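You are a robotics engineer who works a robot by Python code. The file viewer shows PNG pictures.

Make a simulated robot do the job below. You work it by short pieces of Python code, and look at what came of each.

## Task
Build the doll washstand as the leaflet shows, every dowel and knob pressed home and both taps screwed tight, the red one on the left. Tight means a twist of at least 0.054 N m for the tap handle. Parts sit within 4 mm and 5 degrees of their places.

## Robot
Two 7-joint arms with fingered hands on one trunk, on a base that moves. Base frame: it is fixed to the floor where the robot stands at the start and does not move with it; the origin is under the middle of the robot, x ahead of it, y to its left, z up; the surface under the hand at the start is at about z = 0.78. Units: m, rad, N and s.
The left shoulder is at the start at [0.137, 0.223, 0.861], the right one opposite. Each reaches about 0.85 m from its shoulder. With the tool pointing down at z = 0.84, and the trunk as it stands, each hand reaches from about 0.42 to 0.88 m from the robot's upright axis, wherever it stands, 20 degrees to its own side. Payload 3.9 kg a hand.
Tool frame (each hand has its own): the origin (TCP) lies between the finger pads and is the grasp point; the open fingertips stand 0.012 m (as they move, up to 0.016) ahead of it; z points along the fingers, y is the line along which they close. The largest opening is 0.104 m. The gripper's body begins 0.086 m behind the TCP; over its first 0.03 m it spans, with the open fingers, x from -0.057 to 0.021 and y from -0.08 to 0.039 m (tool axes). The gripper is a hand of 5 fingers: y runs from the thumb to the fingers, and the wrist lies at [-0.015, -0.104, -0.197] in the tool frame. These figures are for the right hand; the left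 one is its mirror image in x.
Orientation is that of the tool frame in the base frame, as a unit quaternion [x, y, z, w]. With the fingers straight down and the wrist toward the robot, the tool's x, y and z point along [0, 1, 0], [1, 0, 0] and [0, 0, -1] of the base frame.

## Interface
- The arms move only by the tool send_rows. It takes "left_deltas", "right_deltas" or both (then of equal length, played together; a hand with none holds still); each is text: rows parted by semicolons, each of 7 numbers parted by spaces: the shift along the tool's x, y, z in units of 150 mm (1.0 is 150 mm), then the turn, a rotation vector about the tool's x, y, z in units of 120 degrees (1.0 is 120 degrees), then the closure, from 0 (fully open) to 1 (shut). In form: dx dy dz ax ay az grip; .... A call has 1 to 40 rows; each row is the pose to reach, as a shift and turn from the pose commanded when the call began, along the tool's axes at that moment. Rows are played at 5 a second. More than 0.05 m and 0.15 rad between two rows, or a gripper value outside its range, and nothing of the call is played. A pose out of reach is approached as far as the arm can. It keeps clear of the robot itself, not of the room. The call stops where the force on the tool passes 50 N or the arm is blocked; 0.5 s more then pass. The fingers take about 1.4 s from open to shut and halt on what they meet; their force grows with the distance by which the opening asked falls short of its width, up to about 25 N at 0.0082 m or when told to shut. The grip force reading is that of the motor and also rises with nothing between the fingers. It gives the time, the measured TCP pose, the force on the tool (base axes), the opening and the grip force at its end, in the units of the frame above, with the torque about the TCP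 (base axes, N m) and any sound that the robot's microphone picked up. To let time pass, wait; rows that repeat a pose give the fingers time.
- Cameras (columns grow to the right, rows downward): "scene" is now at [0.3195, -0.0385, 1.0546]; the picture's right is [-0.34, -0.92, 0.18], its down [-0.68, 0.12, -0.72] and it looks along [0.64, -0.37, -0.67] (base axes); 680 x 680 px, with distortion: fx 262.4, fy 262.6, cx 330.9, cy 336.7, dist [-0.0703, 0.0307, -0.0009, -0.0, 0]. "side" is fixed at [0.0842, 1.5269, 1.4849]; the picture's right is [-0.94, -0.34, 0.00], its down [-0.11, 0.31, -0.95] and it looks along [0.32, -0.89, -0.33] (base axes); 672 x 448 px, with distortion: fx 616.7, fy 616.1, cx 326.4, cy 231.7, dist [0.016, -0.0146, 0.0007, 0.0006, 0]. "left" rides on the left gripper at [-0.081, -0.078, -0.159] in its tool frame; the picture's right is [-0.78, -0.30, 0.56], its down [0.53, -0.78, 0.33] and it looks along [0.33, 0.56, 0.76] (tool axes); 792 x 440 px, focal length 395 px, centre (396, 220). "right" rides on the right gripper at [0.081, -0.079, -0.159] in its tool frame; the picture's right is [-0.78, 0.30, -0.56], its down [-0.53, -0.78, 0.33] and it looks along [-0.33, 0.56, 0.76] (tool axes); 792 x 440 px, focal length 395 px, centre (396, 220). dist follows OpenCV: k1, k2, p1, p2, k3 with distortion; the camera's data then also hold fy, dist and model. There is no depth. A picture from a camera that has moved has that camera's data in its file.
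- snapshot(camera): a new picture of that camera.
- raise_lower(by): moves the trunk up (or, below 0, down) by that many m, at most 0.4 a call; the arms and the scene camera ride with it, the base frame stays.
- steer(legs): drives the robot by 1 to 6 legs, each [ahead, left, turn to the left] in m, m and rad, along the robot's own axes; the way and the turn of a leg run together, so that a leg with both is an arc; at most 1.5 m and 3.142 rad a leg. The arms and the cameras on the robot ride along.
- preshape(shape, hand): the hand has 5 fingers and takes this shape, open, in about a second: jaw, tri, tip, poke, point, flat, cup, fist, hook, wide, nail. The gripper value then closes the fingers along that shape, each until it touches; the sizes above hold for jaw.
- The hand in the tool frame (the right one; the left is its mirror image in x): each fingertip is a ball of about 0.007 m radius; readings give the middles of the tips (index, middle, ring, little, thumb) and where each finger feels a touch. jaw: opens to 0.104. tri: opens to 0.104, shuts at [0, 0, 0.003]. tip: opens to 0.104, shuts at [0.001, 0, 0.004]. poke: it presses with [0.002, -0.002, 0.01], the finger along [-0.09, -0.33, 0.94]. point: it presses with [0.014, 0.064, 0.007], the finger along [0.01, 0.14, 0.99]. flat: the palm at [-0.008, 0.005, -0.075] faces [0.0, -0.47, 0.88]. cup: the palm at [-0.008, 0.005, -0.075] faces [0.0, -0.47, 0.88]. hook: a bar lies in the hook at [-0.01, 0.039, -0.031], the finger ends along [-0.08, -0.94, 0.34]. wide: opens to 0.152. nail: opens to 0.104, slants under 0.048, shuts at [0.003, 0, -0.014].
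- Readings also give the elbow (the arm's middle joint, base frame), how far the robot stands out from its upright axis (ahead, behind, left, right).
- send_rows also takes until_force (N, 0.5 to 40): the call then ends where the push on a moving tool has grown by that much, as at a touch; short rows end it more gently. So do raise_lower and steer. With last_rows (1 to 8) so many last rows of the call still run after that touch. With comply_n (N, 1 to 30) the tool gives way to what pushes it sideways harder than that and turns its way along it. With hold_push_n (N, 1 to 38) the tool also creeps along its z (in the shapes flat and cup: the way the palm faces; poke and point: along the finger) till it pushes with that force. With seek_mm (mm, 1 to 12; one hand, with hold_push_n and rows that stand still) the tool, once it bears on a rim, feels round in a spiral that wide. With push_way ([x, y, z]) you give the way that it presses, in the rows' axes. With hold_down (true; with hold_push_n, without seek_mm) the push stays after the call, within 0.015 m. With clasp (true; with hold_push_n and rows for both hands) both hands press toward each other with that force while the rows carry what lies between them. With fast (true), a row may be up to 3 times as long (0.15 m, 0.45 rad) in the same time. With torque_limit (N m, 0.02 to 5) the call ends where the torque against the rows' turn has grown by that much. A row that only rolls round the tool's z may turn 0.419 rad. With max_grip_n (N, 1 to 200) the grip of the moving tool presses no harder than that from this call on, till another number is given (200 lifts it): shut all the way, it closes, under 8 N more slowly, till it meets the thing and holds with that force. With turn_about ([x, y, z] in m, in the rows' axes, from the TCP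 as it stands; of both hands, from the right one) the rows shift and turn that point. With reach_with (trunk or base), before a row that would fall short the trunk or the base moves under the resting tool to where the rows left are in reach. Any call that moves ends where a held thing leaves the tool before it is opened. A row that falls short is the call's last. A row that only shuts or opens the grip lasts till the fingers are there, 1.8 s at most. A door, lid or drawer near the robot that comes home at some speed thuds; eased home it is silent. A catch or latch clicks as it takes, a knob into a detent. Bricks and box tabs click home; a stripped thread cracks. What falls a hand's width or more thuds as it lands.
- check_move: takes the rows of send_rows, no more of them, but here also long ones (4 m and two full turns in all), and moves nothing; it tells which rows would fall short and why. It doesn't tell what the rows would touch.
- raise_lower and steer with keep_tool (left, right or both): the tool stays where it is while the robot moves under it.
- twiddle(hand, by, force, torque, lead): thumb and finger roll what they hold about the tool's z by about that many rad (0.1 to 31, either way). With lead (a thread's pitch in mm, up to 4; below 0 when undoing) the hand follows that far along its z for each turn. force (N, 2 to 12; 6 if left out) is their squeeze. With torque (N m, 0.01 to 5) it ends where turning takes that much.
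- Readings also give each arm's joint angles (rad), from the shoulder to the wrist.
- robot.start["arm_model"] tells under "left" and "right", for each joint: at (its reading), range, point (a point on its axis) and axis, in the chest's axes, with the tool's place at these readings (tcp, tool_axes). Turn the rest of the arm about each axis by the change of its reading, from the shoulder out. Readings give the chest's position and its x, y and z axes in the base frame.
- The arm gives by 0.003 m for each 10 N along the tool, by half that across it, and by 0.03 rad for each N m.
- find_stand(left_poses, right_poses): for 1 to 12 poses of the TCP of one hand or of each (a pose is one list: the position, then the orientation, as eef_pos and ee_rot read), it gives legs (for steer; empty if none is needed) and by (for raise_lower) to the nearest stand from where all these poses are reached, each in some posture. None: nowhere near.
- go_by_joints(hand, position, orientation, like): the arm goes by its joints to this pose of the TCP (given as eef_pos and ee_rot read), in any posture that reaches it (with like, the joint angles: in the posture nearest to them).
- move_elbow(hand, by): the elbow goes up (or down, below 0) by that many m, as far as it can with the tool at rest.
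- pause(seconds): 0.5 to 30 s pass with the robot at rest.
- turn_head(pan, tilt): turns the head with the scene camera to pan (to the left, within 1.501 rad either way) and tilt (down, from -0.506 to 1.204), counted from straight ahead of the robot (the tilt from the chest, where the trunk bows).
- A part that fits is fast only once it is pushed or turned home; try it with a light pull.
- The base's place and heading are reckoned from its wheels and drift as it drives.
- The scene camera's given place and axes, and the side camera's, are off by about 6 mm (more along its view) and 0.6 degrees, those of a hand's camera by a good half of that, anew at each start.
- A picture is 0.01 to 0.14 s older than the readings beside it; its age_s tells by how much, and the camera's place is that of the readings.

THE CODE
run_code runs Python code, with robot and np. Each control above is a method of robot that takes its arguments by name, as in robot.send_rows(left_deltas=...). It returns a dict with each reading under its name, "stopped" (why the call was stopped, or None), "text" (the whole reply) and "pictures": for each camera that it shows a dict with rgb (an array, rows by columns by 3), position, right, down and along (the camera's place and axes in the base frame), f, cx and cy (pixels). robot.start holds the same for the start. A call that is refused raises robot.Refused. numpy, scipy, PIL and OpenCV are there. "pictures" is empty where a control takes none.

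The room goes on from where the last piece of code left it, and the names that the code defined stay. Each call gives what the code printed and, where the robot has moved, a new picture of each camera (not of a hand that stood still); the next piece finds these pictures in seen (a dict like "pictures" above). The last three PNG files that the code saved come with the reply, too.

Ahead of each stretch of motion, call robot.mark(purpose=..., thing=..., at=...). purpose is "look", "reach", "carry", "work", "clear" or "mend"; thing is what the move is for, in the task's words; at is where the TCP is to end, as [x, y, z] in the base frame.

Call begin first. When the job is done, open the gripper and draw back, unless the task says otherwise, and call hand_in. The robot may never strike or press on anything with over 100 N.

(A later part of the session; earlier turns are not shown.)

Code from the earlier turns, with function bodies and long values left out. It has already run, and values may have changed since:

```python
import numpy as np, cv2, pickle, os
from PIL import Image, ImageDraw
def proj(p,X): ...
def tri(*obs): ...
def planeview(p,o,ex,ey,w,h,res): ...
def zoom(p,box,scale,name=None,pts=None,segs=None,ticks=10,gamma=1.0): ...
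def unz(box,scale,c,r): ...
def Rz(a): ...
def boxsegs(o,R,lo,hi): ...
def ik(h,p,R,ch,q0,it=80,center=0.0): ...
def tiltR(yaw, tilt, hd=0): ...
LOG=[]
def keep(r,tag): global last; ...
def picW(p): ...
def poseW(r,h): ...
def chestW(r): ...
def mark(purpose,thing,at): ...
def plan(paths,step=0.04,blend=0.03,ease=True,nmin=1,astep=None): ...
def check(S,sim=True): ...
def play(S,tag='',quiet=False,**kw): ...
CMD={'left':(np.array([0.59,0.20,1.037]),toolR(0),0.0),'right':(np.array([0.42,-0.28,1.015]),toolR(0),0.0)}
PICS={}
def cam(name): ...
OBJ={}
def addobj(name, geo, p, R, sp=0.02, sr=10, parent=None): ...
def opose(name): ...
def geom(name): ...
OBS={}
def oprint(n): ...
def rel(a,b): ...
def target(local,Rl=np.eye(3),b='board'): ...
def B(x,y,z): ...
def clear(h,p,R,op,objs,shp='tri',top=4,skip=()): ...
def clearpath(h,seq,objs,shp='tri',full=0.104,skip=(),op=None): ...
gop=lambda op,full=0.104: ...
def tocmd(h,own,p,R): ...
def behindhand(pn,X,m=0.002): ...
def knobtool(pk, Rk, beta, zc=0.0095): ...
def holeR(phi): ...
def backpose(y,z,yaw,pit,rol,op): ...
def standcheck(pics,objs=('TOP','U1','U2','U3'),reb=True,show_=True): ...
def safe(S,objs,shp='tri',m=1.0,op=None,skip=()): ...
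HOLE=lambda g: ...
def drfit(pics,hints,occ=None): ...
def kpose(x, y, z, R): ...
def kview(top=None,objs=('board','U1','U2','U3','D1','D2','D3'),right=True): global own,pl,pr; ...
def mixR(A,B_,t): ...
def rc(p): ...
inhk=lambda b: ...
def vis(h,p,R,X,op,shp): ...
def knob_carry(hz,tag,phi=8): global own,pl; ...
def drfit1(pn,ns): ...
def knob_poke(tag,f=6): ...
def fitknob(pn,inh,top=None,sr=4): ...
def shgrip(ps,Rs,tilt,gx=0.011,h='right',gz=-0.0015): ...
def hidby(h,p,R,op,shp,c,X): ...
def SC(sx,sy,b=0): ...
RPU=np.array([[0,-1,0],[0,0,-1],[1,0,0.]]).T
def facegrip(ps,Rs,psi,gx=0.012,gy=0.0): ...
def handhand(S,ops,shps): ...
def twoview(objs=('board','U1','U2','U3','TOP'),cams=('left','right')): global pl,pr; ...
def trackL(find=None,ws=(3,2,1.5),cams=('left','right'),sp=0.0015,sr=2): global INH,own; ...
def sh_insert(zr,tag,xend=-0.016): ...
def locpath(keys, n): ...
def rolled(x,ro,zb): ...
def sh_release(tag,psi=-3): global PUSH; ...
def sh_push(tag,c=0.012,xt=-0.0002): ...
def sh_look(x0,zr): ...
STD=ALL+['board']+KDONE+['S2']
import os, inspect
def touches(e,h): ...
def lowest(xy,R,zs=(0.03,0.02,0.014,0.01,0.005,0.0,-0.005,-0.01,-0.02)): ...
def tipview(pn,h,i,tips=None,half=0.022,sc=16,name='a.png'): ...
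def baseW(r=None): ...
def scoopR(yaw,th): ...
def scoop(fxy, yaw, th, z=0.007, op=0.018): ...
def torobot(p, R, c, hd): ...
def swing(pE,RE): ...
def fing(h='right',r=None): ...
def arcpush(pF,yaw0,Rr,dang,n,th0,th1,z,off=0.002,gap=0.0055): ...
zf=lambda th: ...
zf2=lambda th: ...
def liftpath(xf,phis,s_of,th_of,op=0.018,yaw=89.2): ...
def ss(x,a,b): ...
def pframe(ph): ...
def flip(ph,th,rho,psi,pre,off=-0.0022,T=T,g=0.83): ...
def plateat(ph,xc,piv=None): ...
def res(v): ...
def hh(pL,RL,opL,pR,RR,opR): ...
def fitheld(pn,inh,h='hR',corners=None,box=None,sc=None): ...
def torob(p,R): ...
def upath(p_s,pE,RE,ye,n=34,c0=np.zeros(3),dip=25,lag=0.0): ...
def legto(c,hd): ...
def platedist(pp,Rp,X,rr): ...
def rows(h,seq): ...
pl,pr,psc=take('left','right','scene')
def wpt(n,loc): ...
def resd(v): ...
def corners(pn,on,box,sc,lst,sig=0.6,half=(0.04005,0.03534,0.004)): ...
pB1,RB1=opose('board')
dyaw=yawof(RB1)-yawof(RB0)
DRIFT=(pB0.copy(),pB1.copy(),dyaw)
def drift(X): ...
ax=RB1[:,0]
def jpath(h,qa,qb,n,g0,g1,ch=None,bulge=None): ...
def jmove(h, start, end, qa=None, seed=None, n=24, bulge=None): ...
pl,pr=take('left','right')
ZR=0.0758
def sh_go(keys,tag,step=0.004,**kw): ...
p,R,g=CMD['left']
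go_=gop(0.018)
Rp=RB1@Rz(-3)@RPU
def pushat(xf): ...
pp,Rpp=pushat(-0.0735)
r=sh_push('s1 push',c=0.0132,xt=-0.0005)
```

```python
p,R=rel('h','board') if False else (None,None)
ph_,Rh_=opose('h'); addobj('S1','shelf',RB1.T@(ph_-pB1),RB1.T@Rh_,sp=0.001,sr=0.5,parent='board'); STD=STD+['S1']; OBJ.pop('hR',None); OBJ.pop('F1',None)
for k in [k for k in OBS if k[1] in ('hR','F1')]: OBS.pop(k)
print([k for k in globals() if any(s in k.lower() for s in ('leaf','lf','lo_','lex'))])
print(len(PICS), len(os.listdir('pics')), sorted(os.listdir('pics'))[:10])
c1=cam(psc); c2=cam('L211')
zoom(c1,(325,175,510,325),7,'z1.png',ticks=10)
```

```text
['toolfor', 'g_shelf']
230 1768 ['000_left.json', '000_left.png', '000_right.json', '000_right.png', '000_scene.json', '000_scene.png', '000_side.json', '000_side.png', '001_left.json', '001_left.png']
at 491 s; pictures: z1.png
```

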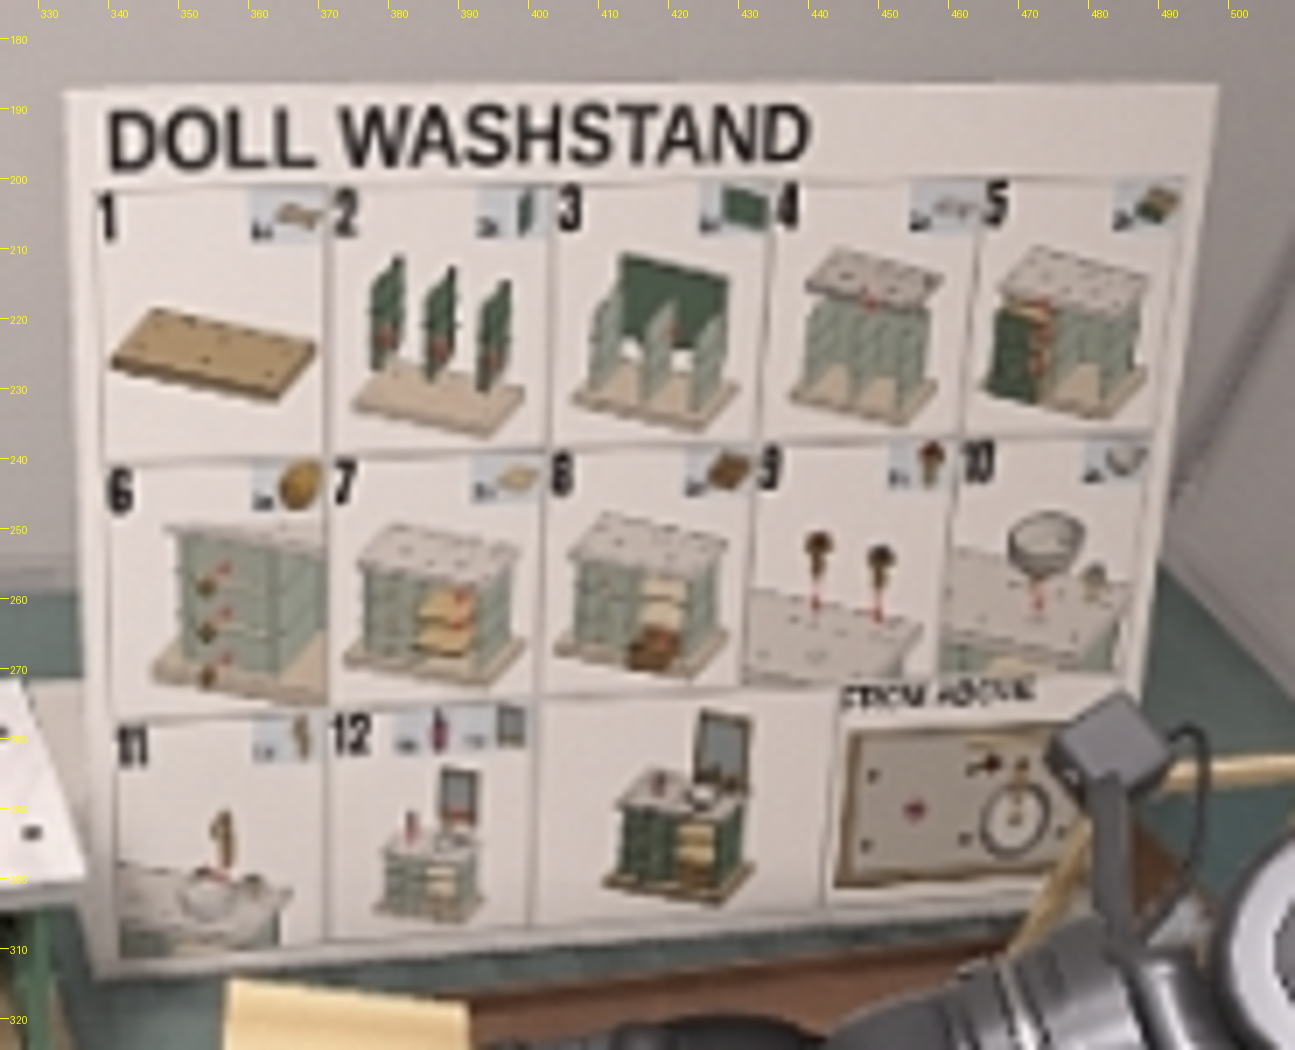

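```python
bx=(325,175)
TL,TR,BL=[unz(bx,7,*q) for q in [(63,91),(1219,85),(98,982)]]
cS=cam('R209'); XBL,e=tri((c1,BL),(cS,(202.5,104.5))); print(XBL,e)
sd=picW(robot.snapshot(camera='side')['pictures']['side'])
def undrift(X): return Rz(-dyaw)@(np.asarray(X)-np.r_[DRIFT[1][:2],DRIFT[0][2]])+DRIFT[0]
sd2=dict(sd); sd2['position']=drift(sd['position'])
XTL,e1=tri((c1,TL),(sd2,(308,165))); XTR,e2=tri((c1,TR),(sd2,(388,147.5))); print(XTL,e1,XTR,e2)
exL=XTR-XTL; wL=np.linalg.norm(exL); exL/=wL; eyL=XBL-XTL; eyL-=exL*(eyL@exL); hL=np.linalg.norm(eyL); eyL/=hL; print(wL,hL,exL,eyL)
base=planeview(c1,XTL,exL,eyL,wL,hL,0.0004); Image.fromarray(base).save('z1.png')
def lpt(u,v): return XTL+exL*u*wL+eyL*v*hL
nL=np.cross(exL,eyL)
def bestviews(u,v,k=8):
    out=[]
    for n,d in PICS.items():
        if d['cam'] not in('left','right'): continue
        c=cam(n); X=lpt(u,v); X=X if (n[1:].isdigit() and int(n[1:])>=208) else undrift(X)
        D=X-c['position']; z=D@c['along']
        if z<0.05: continue
        uv=proj(c,np.array([X,X+exL*0.01,X+eyL*0.01]))
        if not(25<uv[0,0]<767 and 25<uv[0,1]<415): continue
        if 'hands' in d and behindhand(n,X[None],0.004)[0]: continue
        s=np.linalg.svd((uv[1:]-uv[0])/10)[1]; out.append((round(float(np.sqrt(s[0]*s[1])*0.5+s[1]*0.5),2),n))
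    return sorted(out)[::-1][:k]
PAN={'8':(0.5,0.52),'9':(0.69,0.52),'10':(0.88,0.52),'11':(0.11,0.85),'12':(0.31,0.85),'fin':(0.58,0.85),'top':(0.86,0.87)}
for k,(u,v) in PAN.items(): print(k,bestviews(u,v))
```

```text
[ 0.6593 -0.1201  0.7835] [0.6628859990808127, 2.590639783683466]
[ 0.8011 -0.1203  1.0413] [1.7457467851290827, 1.104050829153009] [ 0.7752 -0.5199  1.0451] [3.2235008163856165, 1.8331889734051996]
0.40040713721723825 0.29421438338844064 [-0.0646 -0.9979  0.0093] [-0.4806  0.0229 -0.8767]
8 [(1.59, 'R62'), (1.31, 'R50'), (1.24, 'R94'), (1.23, 'R89'), (1.23, 'R86'), (1.0, 'R72'), (0.97, 'R74'), (0.94, 'R70')]
9 [(1.48, 'R92'), (1.42, 'R93'), (1.4, 'R91'), (1.36, 'R62'), (1.12, 'R94'), (1.09, 'R89'), (1.09, 'R86'), (0.79, 'R1')]
10 [(1.32, 'R92'), (1.27, 'R93'), (1.25, 'R91'), (1.18, 'R62'), (0.97, 'R89'), (0.97, 'R86'), (0.73, 'R1'), (0.57, 'R6')]
11 [(1.55, 'R62'), (1.43, 'R212'), (1.43, 'R209'), (1.42, 'R214'), (1.32, 'R94'), (1.28, 'L6'), (1.21, 'L213'), (1.21, 'L211')]
12 [(1.4, 'R62'), (1.23, 'R11'), (1.19, 'R94'), (1.15, 'R89'), (1.14, 'R86'), (1.08, 'R38'), (0.99, 'R7'), (0.94, 'R50')]
fin [(1.35, 'R92'), (1.3, 'R93'), (1.29, 'R91'), (1.26, 'R50'), (1.2, 'R62'), (1.03, 'R94'), (1.01, 'R89'), (1.01, 'R86')]
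top [(1.49, 'R83'), (1.42, 'R84'), (1.37, 'R85'), (1.36, 'R81'), (1.14, 'R92'), (1.1, 'R93'), (1.09, 'R91'), (0.98, 'R62')]
at 493 s; pictures: z1.png
```

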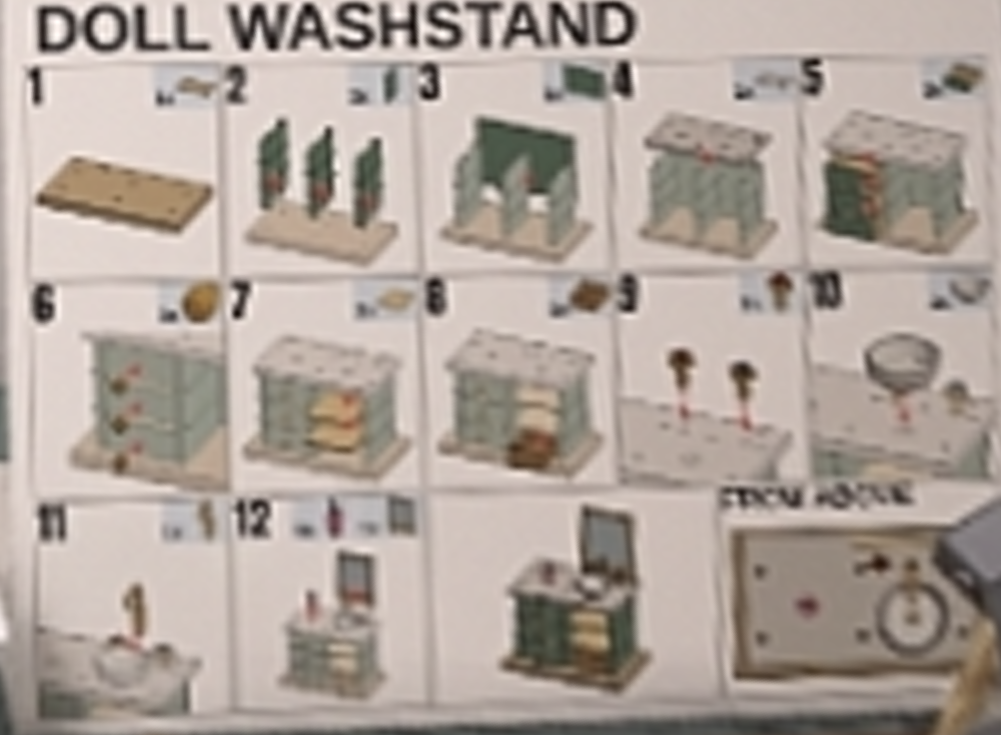

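```python
def leafview(n,u0,v0,u1,v1,res=0.00016):
    o=lpt(u0,v0); new=n[1:].isdigit() and int(n[1:])>=208
    o=o if new else undrift(o)
    im=planeview(cam(n),o,exL,eyL,(u1-u0)*wL,(v1-v0)*hL,res).astype(float)
    im=np.clip(im*240/np.percentile(im,90),0,255).astype(np.uint8); I=Image.fromarray(im); ImageDraw.Draw(I).text((3,3),n,fill='red'); return I
def sheet(ims,cols,name):
    w=max(i.width for i in ims); h=max(i.height for i in ims); S_=Image.new('RGB',(w*cols,h*((len(ims)+cols-1)//cols)))
    for k,I in enumerate(ims): S_.paste(I,((k%cols)*w,(k//cols)*h))
    S_.save(name)
sheet([leafview(n,0.40,0.36,0.63,0.68,0.00018) for n in ('R62','R50','R94')]+[leafview(n,0.46,0.66,0.69,0.98,0.00018) for n in ('R92','R50','R62')],3,'z1.png')
sheet([leafview(n,0.70,0.64,1.03,0.98,0.00017) for n in ('R83','R84','R92','R62')],2,'z2.png')
sheet([leafview('R92',0.60,0.36,0.83,0.68,0.00018),leafview('R62',0.60,0.36,0.83,0.68,0.00018),leafview('R92',0.79,0.36,1.02,0.68,0.00018),leafview('R62',0.01,0.66,0.24,0.98,0.00018),leafview('R212',0.01,0.66,0.24,0.98,0.00018),leafview('R62',0.21,0.66,0.44,0.98,0.00018)],3,'z3.png')
```

```text
at 493 s; pictures: z1.png, z2.png, z3.png
```

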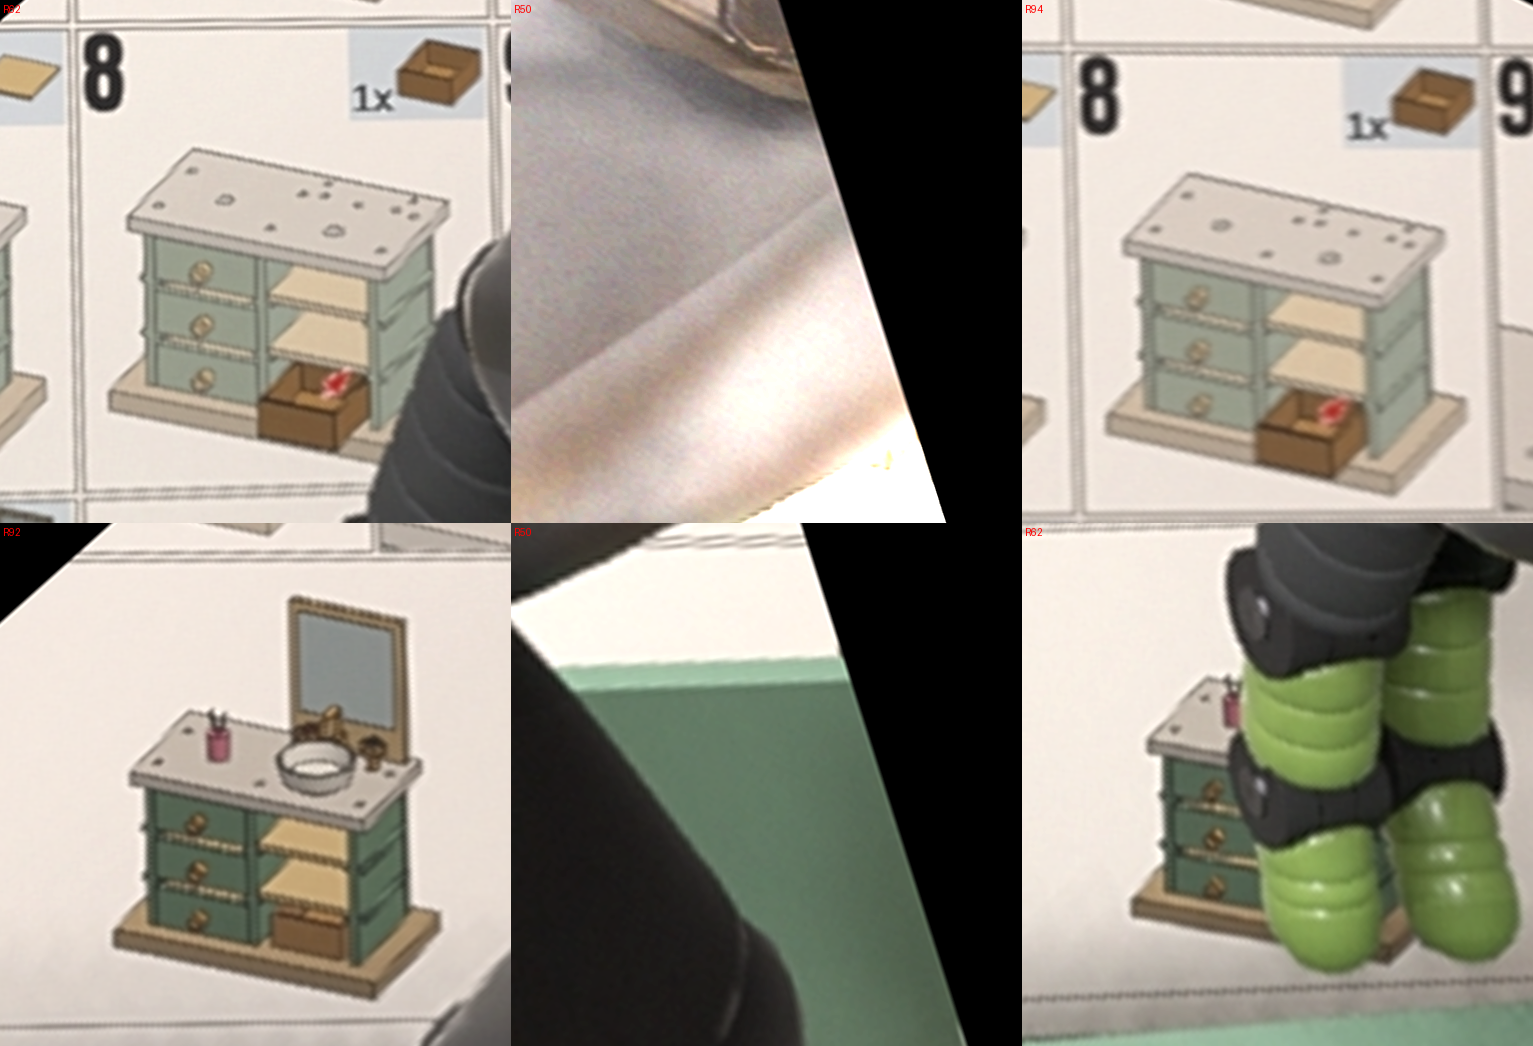

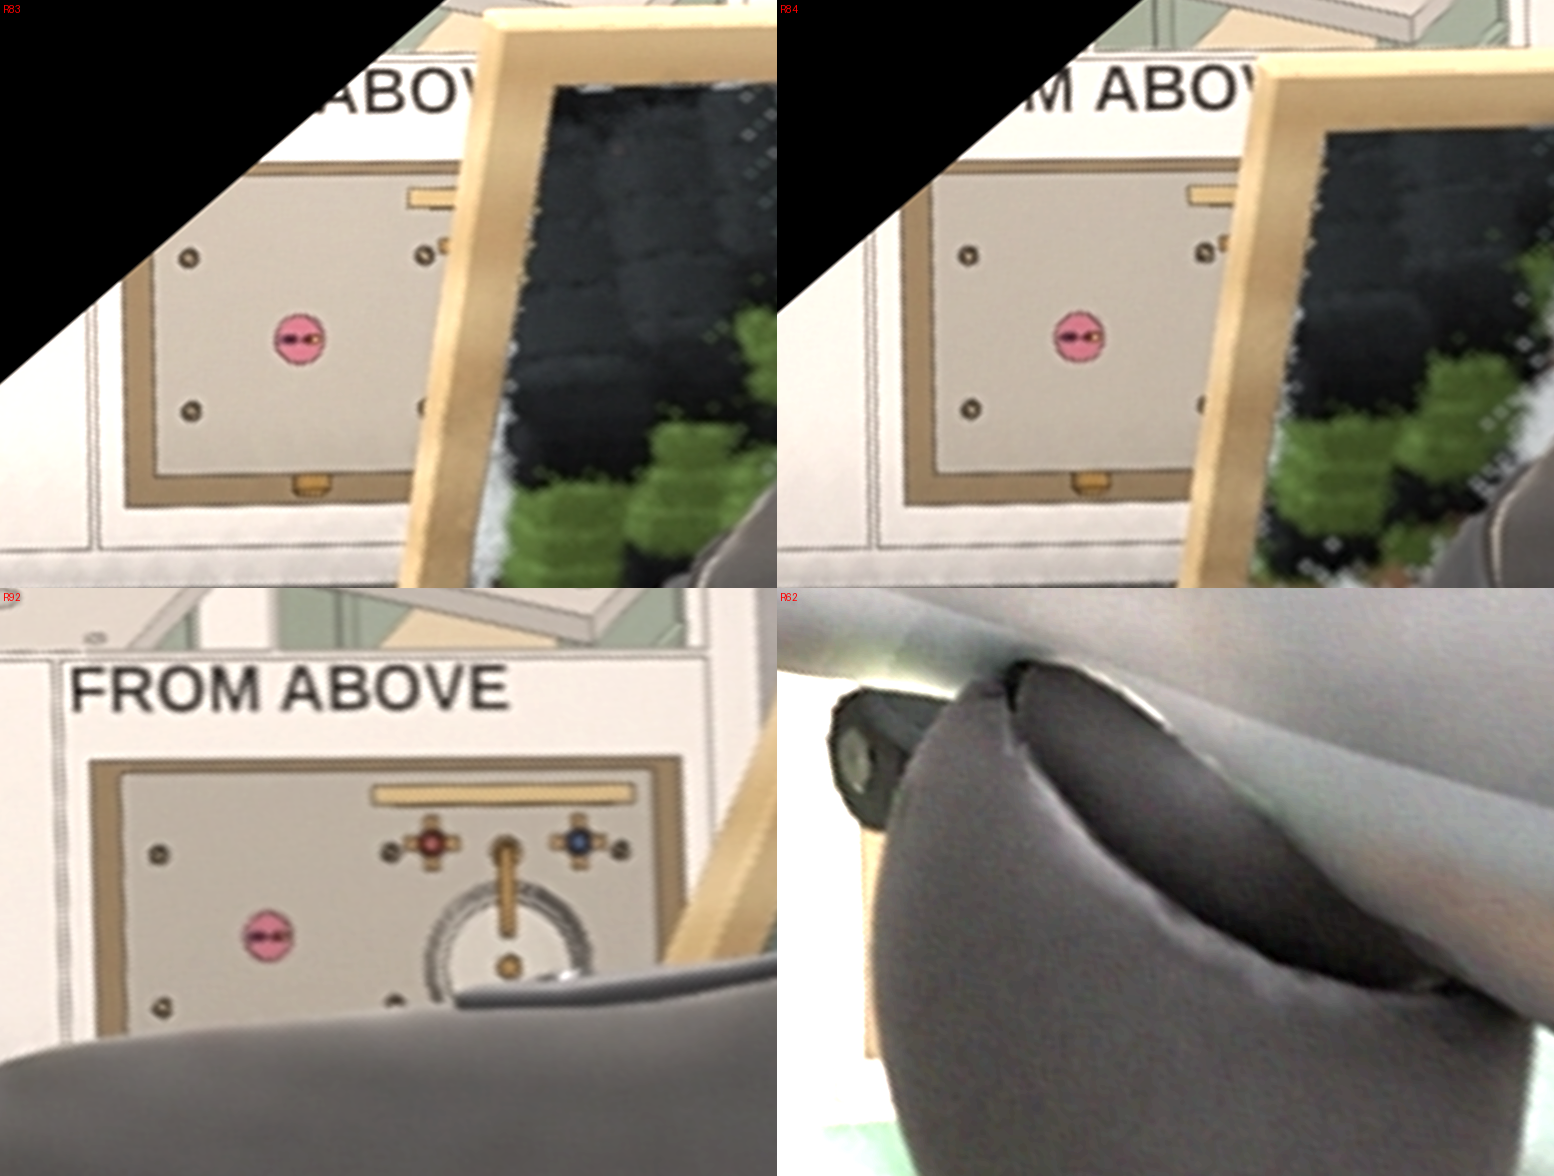

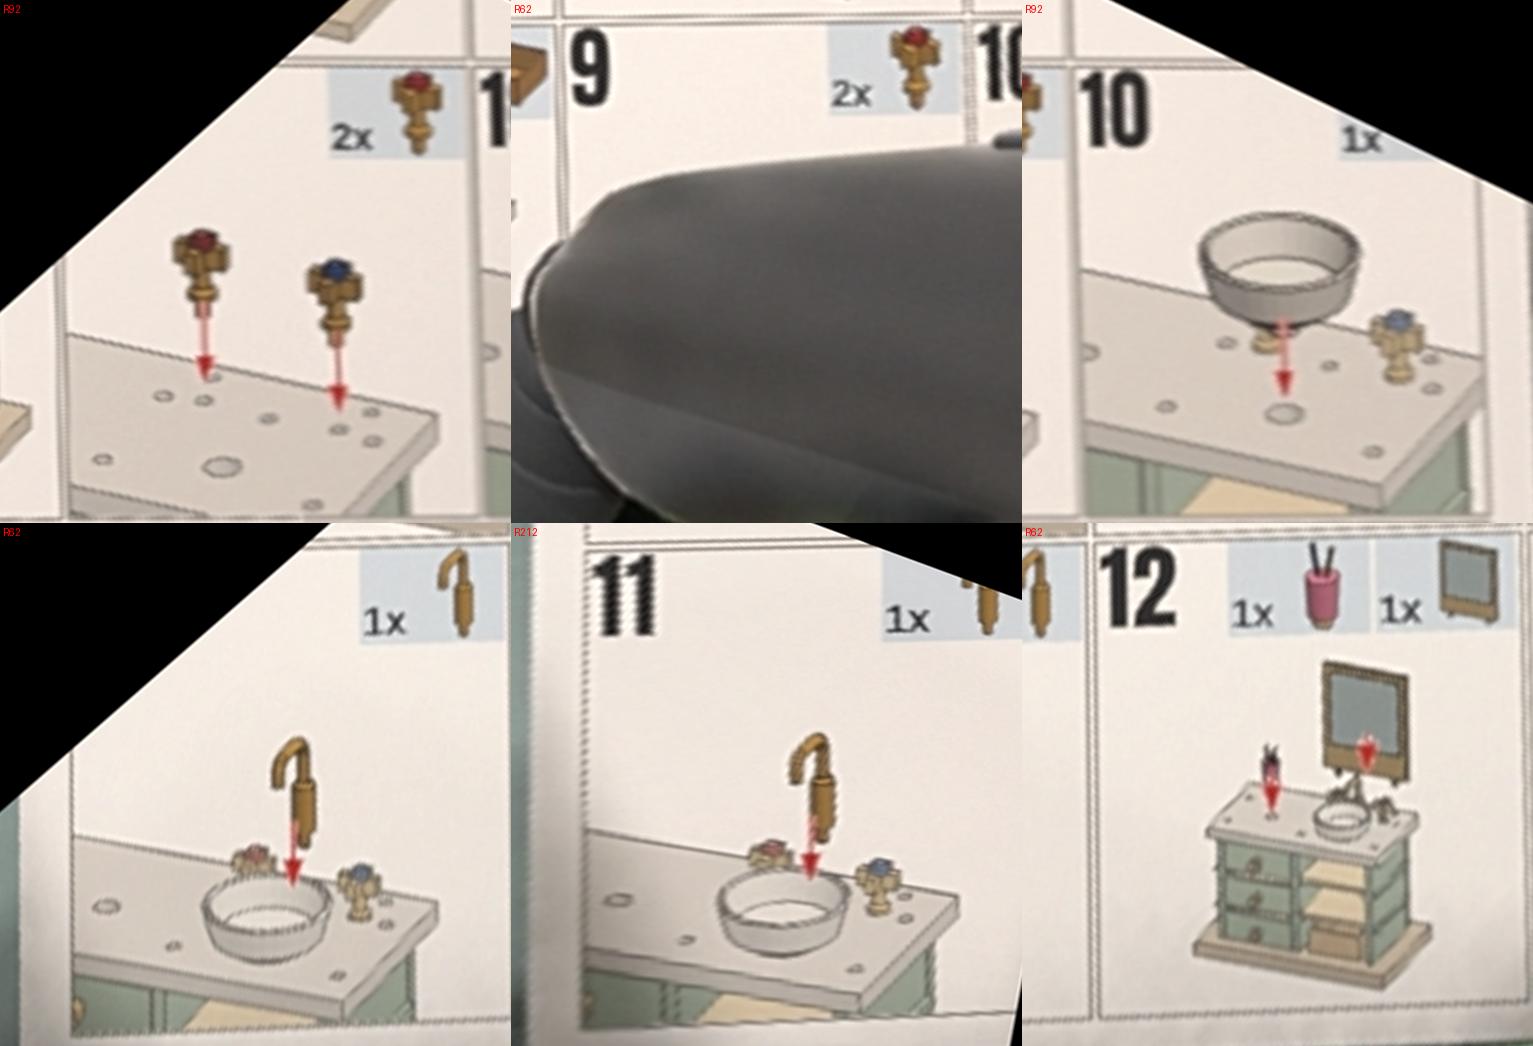

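```python
I=leafview('R92',0.505,0.79,0.675,0.96,0.00005); I.save('z1.png'); print(I.size)
I=leafview('R62',0.275,0.80,0.405,0.955,0.00005); I.save('z2.png'); print(I.size)
```

```text
(1361, 1000)
(1041, 912)
at 493 s; pictures: z1.png, z2.png
```

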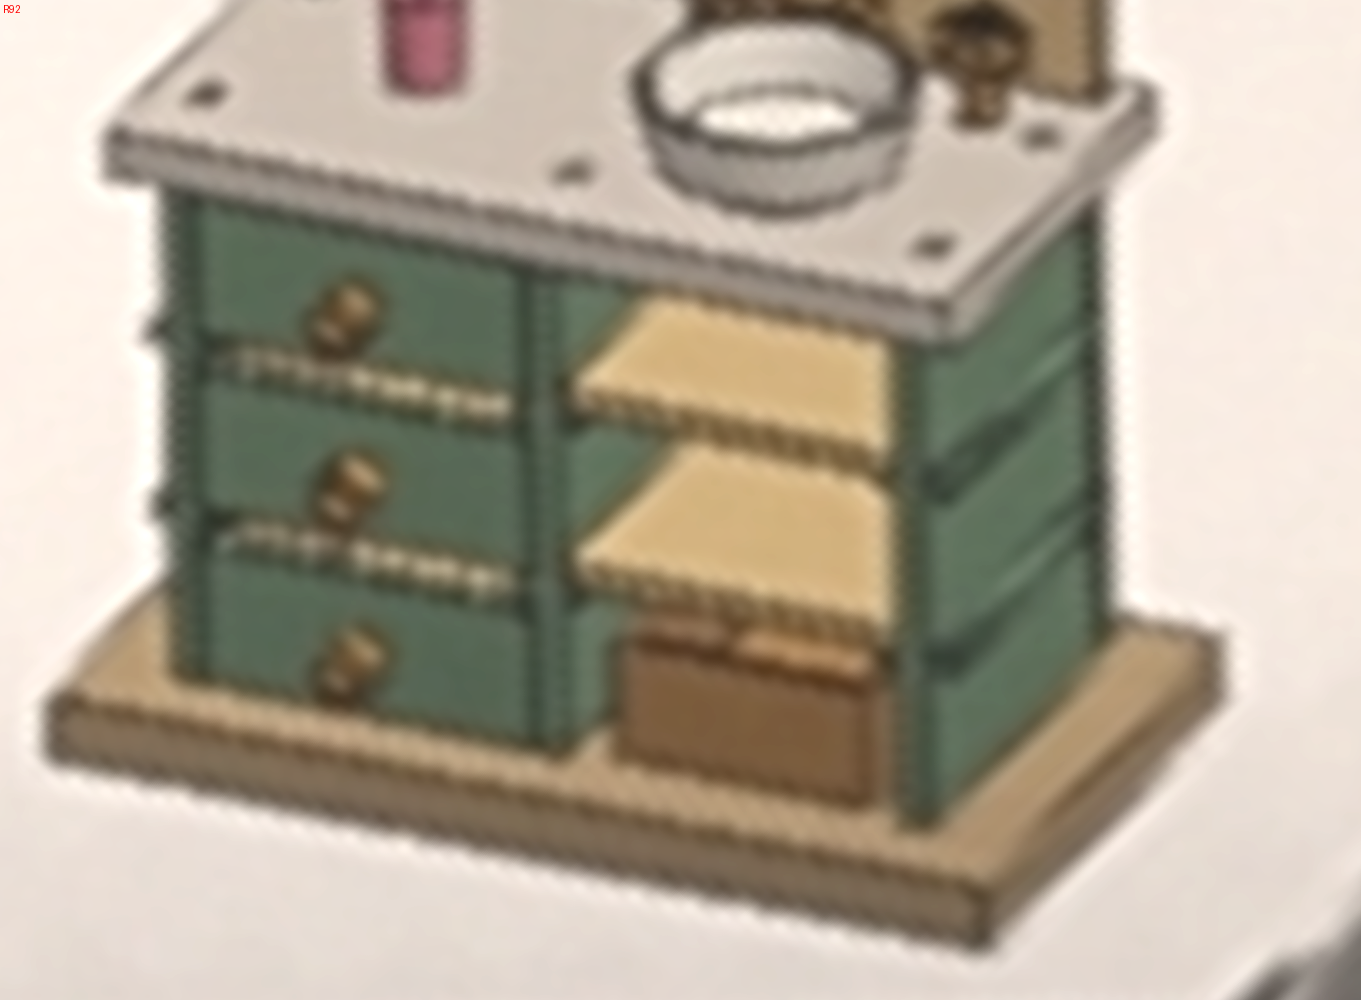

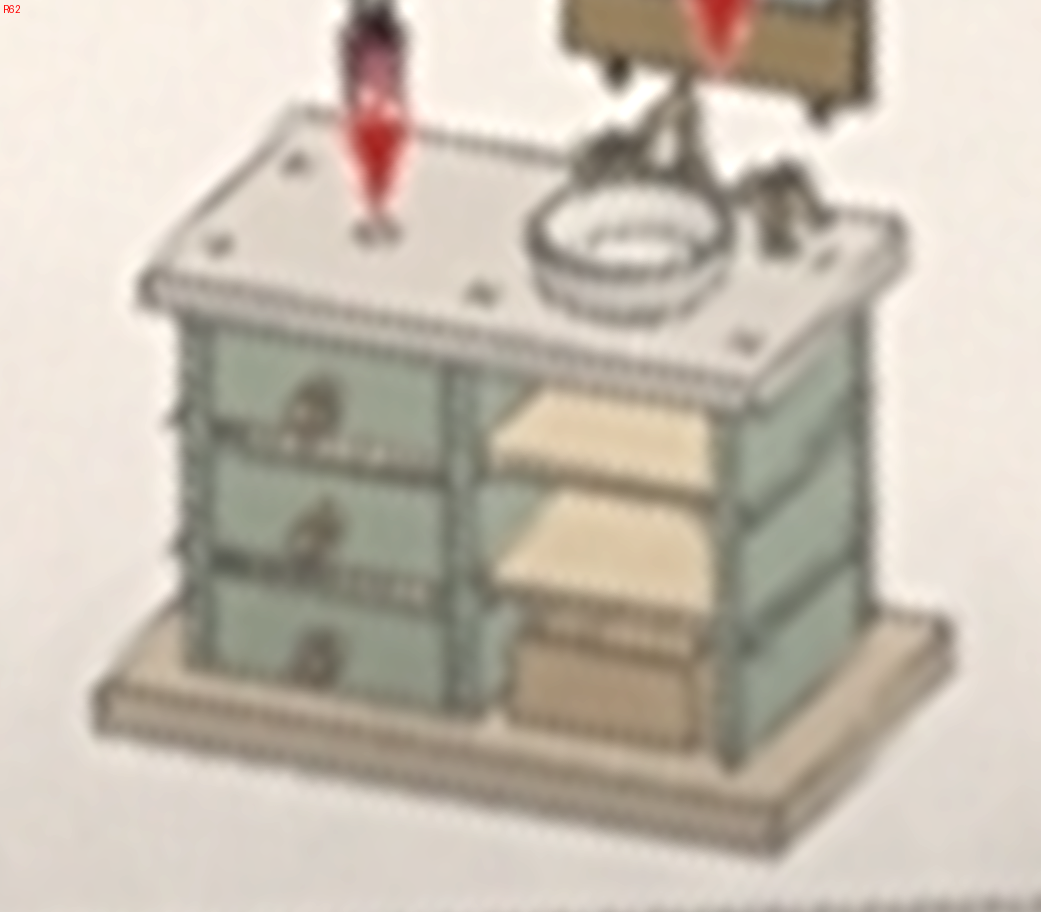

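```python
def fitdraw(P3,U,Q):
    P3=np.array(P3,float); U=np.array(U,float); A=np.c_[P3,np.ones(len(P3))]; M=np.linalg.lstsq(A,U,rcond=None)[0]; print('res',np.round(A@M-U).ravel())
    for nm_,z,uv in Q: print(nm_,np.round(np.linalg.solve(M[:2].T,np.array(uv)-M[3]-M[2]*z),1))
    return M
P3=[(-56,100,0),(-56,100,-13),(-56,-100,0),(-56,-100,-13),(56,-100,0),(56,-100,-13),(-46,90,120.3),(-46,90,110.7),(-46,-90,120.3),(52,-90,120.3),(-40,81,0),(-40,-81,0),(-40,3,0),(-40,-3,0),(-25,78,120.3),(-25,0,120.3),(-25,-78,120.3),(25,-78,120.3)]
U=[(53,697),(53,755),(985,892),(985,945),(1218,632),(1218,688),(113,130),(113,172),(945,303),(1150,85),(178,675),(925,826),(535,746),(563,750),(206,94),(572,171),(933,245),(1040,136)]
M=fitdraw(P3,U,[('bl',0,(622,752)),('br',0,(868,802)),('tl',24.7,(624,640)),('tr',24.7,(872,688)),('shelf1',79.8,(575,384)),('shelf2',42,(578,556))])
U2=[(98,686),(98,724),(775,815),(775,852),(948,622),(948,662),(146,272),(146,300),(750,385),(900,218),(190,662),(735,765),(450,706),(474,712),(218,243),(481,294),(745,342),(823,259)]
M2=fitdraw(P3,U2,[('bl',0,(512,715)),('br',0,(694,748)),('tl',24.7,(515,632)),('tr',24.7,(696,662))])
I=leafview('R92',0.505,0.79,0.675,0.96,0.00005); d=ImageDraw.Draw(I)
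for a,b in boxsegs([0,-39,0],np.eye(3),[-31.7,-26.5,0],[31.7,26.5,24.7]): d.line([tuple(np.r_[a,1]@M),tuple(np.r_[b,1]@M)],fill='magenta')
I.save('z1.png')
```

```text
res [ 0. -5.  2. -3. -3. -7. -2. -1. -1. -0. -0.  3. -3.  1. -2.  3.  1.  2.  1. -2. -3. -1.  2.  5.  2.  4.  2.  5.  4.  1. -0. -1.  1.  0. -1. -4.]
bl [-34.4 -12.7]
br [-34.  -65.5]
tl [-34.3 -13.5]
tr [-33.  -66.4]
shelf1 [-35.8  -4.8]
shelf2 [-35.8  -4.7]
res [ 2. -7.  2. -2. -1. -7. -0. -1. -1. -3. -0. -0. -1. -2. -1.  2.  2.  1.  3.  2. -2.  2. -0.  4.  2.  9. -2.  6. -0. -1. -0. -2. -1.  1. -2. -1.]
bl [-34.4 -12.4]
br [-33.6 -65.9]
tl [-33.5 -13.1]
tr [-31.2 -65.7]
at 493 s; pictures: z1.png
```

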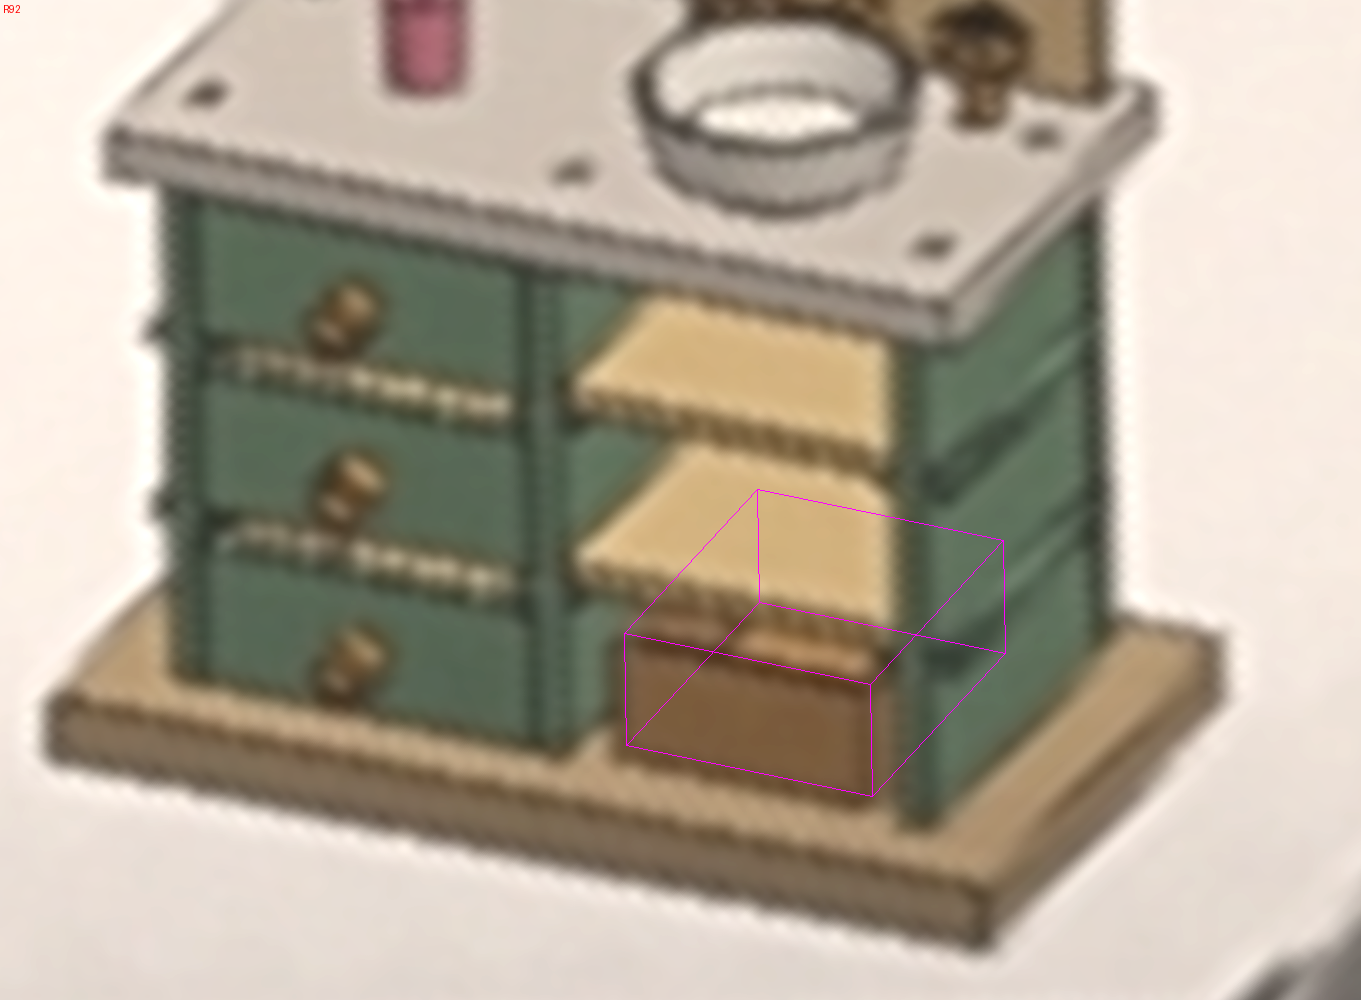

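```python
print(geom('bs')); oprint('bs'); pK,RK=opose('bs')
def bgrip(pb,Rb,tilt,gx=0.012,gz=0.0145):
    R=Rb@tiltR(90,tilt); c=pb+Rb@np.array([-0.0317+gx,0,gz]); return c-R@np.array([0,0,0.0035]),R
OTH=[o for o in STD]
for tilt in (40,50,60):
    for xc in (-0.04,-0.034):
        pb,Rb=target([xc,-0.039,0.001]); p,R=bgrip(pb,Rb,tilt)
        print(tilt,xc,clear('right',p,R,0.05,OTH+['table'],'tri',3),clear('right',p,R,0.066,OTH+['table'],'tri',2))
    p,R=bgrip(pK,RK,tilt); q,e,pts=ik('right',p,R,chestW(last),np.array(last['right_joint angles'])); print('   pick',np.round(q,2),e,pts[3].round(2),pts[5].round(2),clear('right',p,R,0.075,['table','mr'],'tri',2))
```

```text
{'boxes': [((np.float64(-0.031679958706187804), np.float64(0.024034479679053585), 0), (np.float64(0.031679958706187804), np.float64(0.026534479679053584), np.float64(0.024650116366103533))), ((np.float64(-0.031679958706187804), np.float64(-0.026534479679053584), 0), (np.float64(0.031679958706187804), np.float64(-0.024034479679053585), np.float64(0.024650116366103533))), ((np.float64(-0.031679958706187804), np.float64(-0.026534479679053584), 0), (np.float64(-0.029179958706187805), np.float64(0.026534479679053584), np.float64(0.024650116366103533))), ((np.float64(0.029179958706187805), np.float64(-0.026534479679053584), 0), (np.float64(0.031679958706187804), np.float64(0.026534479679053584), np.float64(0.024650116366103533)))], 'occl': [((np.float64(-0.031679958706187804), np.float64(-0.026534479679053584), 0), (np.float64(0.031679958706187804), np.float64(0.026534479679053584), 0.003))]}
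bs [ 390.4 -500.7  784.2] rpy [-0.07  0.08  0.43] sd [0.76 2.07 1.47] [0.29 0.28 0.79]
40 -0.04 [(5.8, 'U2', 'm1'), (6.5, 'board', 'i1'), (10.3, 'S1', 'l3')] [(5.1, 'U2', 'm1'), (6.5, 'board', 'i1')]
40 -0.034 [(0.3, 'U2', 'm1'), (3.5, 'board', 'i1'), (4.3, 'S1', 'l3')] [(-0.9, 'U2', 'm1'), (1.2, 'D1', 'm1')]
   pick [ 1.02  1.89 -1.44  1.72  2.85 -0.87 -2.74] 8.501752912234239e-05 [ 0.   -0.54  1.12] [ 0.25 -0.61  0.96] [(2.3, 'table', 'i1'), (201.9, 'mr', 'm1')]
50 -0.04 [(5.2, 'board', 'i1'), (6.8, 'U2', 'm1'), (11.5, 'D1', 'm1')] [(5.2, 'board', 'i1'), (6.2, 'U2', 'm1')]
50 -0.034 [(1.3, 'U2', 'm1'), (2.4, 'board', 'i1'), (6.5, 'U1', 'thumb')] [(0.2, 'U2', 'm1'), (2.2, 'D1', 'm1')]
   pick [ 1.44  1.93 -1.8   1.74  2.86 -0.85 -2.9 ] 6.891097559319552e-05 [-0.03 -0.53  1.09] [ 0.23 -0.61  0.94] [(1.4, 'table', 'i1'), (203.0, 'mr', 'm1')]
60 -0.04 [(4.0, 'board', 'i1'), (8.1, 'U2', 'm1'), (11.1, 'table', 'i1')] [(4.0, 'board', 'i1'), (7.5, 'U2', 'm1')]
60 -0.034 [(1.6, 'board', 'i1'), (2.4, 'U2', 'm1'), (6.6, 'U1', 'thumb')] [(1.5, 'U2', 'm1'), (1.6, 'board', 'i1')]
   pick [ 1.87  2.03 -2.13  1.74  2.78 -0.88 -3.  ] 1.194153712815016e-05 [-0.06 -0.52  1.03] [ 0.21 -0.61  0.91] [(0.7, 'table', 'i1'), (204.3, 'mr', 'm1')]
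at 493 s; pictures: none, as the robot has not moved
```

```python
for tilt in (22,28,33):
    for xc in (-0.047,-0.043):
        pb,Rb=target([xc,-0.039,0.001]); p,R=bgrip(pb,Rb,tilt)
        print(tilt,xc,clear('right',p,R,0.05,OTH+['table'],'tri',3),clear('right',p,R,0.066,OTH+['table'],'tri',1))
    p,R=bgrip(pK,RK,tilt); q,e,pts=ik('right',p,R,chestW(last),np.array(last['right_joint angles'])); print('   pick',np.round(q,2),round(e,4),pts[3].round(2),pts[5].round(2),clear('right',p,R,0.075,['table','mr'],'tri',1))
def bpush(xf,tilt,op=0.022,zc=0.017,yc=-0.039,dyaw=0):
    a=op/2+0.007; T_=np.array([0,-a,0.003]); M_=np.array([-0.009,a,0.0037]); R=tiltR(90,tilt); d=R@(M_-T_); R=Rz(np.degrees(np.arctan2(d[0],d[1]))+dyaw)@R; R=RB1@R
    return B(xf-0.0082,yc,zc)-R@(T_+M_)/2,R
for tilt in (40,48,55,62):
    for zc in (0.017,0.019):
        p,R=bpush(-0.0337,tilt,zc=zc); q,e,pts=ik('right',p,R,chestW(last),np.array(last['right_joint angles']))
        print(tilt,zc,clear('right',p,R,0.022,OTH+['table'],'tri',4),np.round(q,2))
```

```text
22 -0.047 [(-6.5, 'TOP', 'palm'), (-2.9, 'S1', 'l3'), (5.0, 'U2', 'l3')] [(-6.5, 'TOP', 'palm')]
22 -0.043 [(-10.3, 'TOP', 'palm'), (-6.9, 'S1', 'l3'), (3.5, 'U2', 'l3')] [(-10.3, 'TOP', 'palm')]
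   pick [ 0.62  1.82 -0.97  1.63  2.64 -1.03 -2.31] 0.0 [ 0.05 -0.54  1.13] [ 0.31 -0.61  0.99] [(4.2, 'table', 'i1')]
28 -0.047 [(3.0, 'TOP', 'palm'), (3.7, 'S1', 'l3'), (9.4, 'U2', 'l3')] [(3.0, 'TOP', 'palm')]
28 -0.043 [(-1.0, 'TOP', 'palm'), (-0.3, 'S1', 'l3'), (6.7, 'U2', 'l3')] [(-1.0, 'TOP', 'palm')]
   pick [ 0.72  1.85 -1.1   1.67  2.73 -0.96 -2.46] 0.0 [ 0.03 -0.54  1.13] [ 0.29 -0.61  0.98] [(3.5, 'table', 'i1')]
33 -0.047 [(9.3, 'S1', 'l3'), (11.1, 'board', 'thumb'), (11.2, 'TOP', 'palm')] [(9.3, 'S1', 'l3')]
33 -0.043 [(5.3, 'S1', 'l3'), (7.2, 'TOP', 'palm'), (8.0, 'U2', 'm1')] [(5.3, 'S1', 'l3')]
   pick [ 0.81  1.87 -1.22  1.7   2.8  -0.91 -2.59] 0.0 [ 0.02 -0.54  1.13] [ 0.27 -0.61  0.98] [(3.0, 'table', 'i1')]
40 0.017 [(-1.5, 'S1', 'l2'), (1.6, 'board', 'i1'), (2.5, 'U1', 'thumb2'), (5.1, 'TOP', 'palm')] [ 1.06  0.64 -0.97  1.79  1.27 -0.93 -1.18]
40 0.019 [(-1.4, 'S1', 'l2'), (2.5, 'U1', 'thumb2'), (3.6, 'board', 'i1'), (4.4, 'S2', 'thumb2')] [ 1.06  0.64 -0.97  1.79  1.28 -0.93 -1.18]
48 0.017 [(0.4, 'board', 'i1'), (4.7, 'U1', 'thumb'), (7.0, 'S1', 'l2'), (8.3, 'U2', 'm1')] [ 1.    0.68 -0.99  1.87  1.14 -0.78 -1.16]
48 0.019 [(2.4, 'board', 'i1'), (4.7, 'U1', 'thumb'), (6.9, 'S2', 'm1'), (7.0, 'S1', 'l2')] [ 1.    0.68 -0.98  1.87  1.14 -0.79 -1.16]
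55 0.017 [(-0.4, 'board', 'i1'), (5.4, 'U1', 'thumb'), (8.6, 'U2', 'm1'), (9.0, 'S2', 'm1')] [ 0.94  0.71 -1.    1.92  0.99 -0.66 -1.12]
55 0.019 [(1.6, 'board', 'i1'), (5.4, 'U1', 'thumb'), (7.4, 'S2', 'm1'), (8.6, 'U2', 'm1')] [ 0.94  0.71 -0.99  1.92  0.99 -0.67 -1.12]
62 0.017 [(-1.1, 'board', 'i1'), (5.8, 'table', 'cam'), (6.1, 'U1', 'thumb'), (8.7, 'U2', 'm1')] [ 0.87  0.72 -1.    1.95  0.79 -0.55 -1.06]
62 0.019 [(0.9, 'board', 'i1'), (6.1, 'U1', 'thumb'), (7.5, 'S2', 'm1'), (7.8, 'table', 'cam')] [ 0.88  0.72 -1.    1.95  0.8  -0.56 -1.06]
at 493 s; pictures: none, as the robot has not moved
```

```python
TB=35
pG,RG=bgrip(pK,RK,TB); hov=(pG-RG[:,2]*0.045,RG,gop(0.068))
p,R,g=CMD['left']; bk=(p-ax*0.05+[0,0,0.004],R,1.0)
OBSL=(np.array([0.515,0.102,0.88]),tiltR(-76,44,-20),gop(0.09))
e0=[e for e in LOG if np.linalg.norm(poseW(e,'left')[0]-[0.515,0.095,0.88])<0.01]; print(len(e0),e0[-1]['left_joint angles'] if e0 else None)
JL=jmove('left',bk,OBSL,seed=e0[-1]['left_joint angles'] if e0 else None)
print([np.round(x[0],2) for x in JL[::3]])
SL=plan({'left':[bk]+JL},step=0.04,blend=0.012)['left']; n=len(SL)
pr0,Rr0,gr0=CMD['right']
SR=plan({'right':[(np.array([0.40,-0.40,0.90]),mixR(Rr0,RG,0.7),gop(0.068)),hov]},step=0.035,blend=0.06,nmin=max(1,n-6))['right']; SR+=[SR[-1]]*(n-len(SR))
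S={'left':SL,'right':SR}; print(n,len(SR)); check(S)
print(clearpath('left',SL,STD+['table']),clearpath('right',SR,STD+['table','bs','mr']),min(hh(a[0],a[1],0.104*(1-a[2]),b[0],b[1],0.104*(1-b[2]))[0] for a,b in zip(SL,SR)))
```

```text
11 [1.311, 1.045, -1.328, 2.122, 0.969, -0.382, -0.271]
jmove [ 1.76  0.02 -1.87  1.95  0.65 -1.67 -1.12] [ 1.26  1.07 -1.3   2.17  0.91 -0.39 -0.22] 0.0 0.0
[array([ 0.51, -0.04,  0.87]), array([ 0.51, -0.03,  0.84]), array([ 0.51, -0.02,  0.83]), array([ 0.51, -0.  ,  0.82]), array([0.51, 0.01, 0.82]), array([0.51, 0.03, 0.83]), array([0.52, 0.06, 0.84]), array([0.52, 0.08, 0.86])]
19 19
left 19 rows; sim err 0.0001 margin 0.34 elbow zmin 0.96 q end [ 1.13  1.05 -1.14  2.17  0.97 -0.45 -0.33] elb [0.22 0.5  0.97]
right 19 rows; sim err 0.0001 margin 0.07 elbow zmin 1.01 q end [ 0.96  2.   -1.31  1.78  2.8  -0.95 -2.58] elb [-0.01 -0.53  1.15]
every row is in reach
[(7.3, 'table', 'i1', 9), (7.5, 'table', 'i1', 8), (9.2, 'table', 'i2', 7)] [(25.4, 'bs', 'thumb', 11), (25.7, 'bs', 'i1', 12), (25.7, 'bs', 'i1', 13)] 79.2
at 496 s; pictures: scene, side
```

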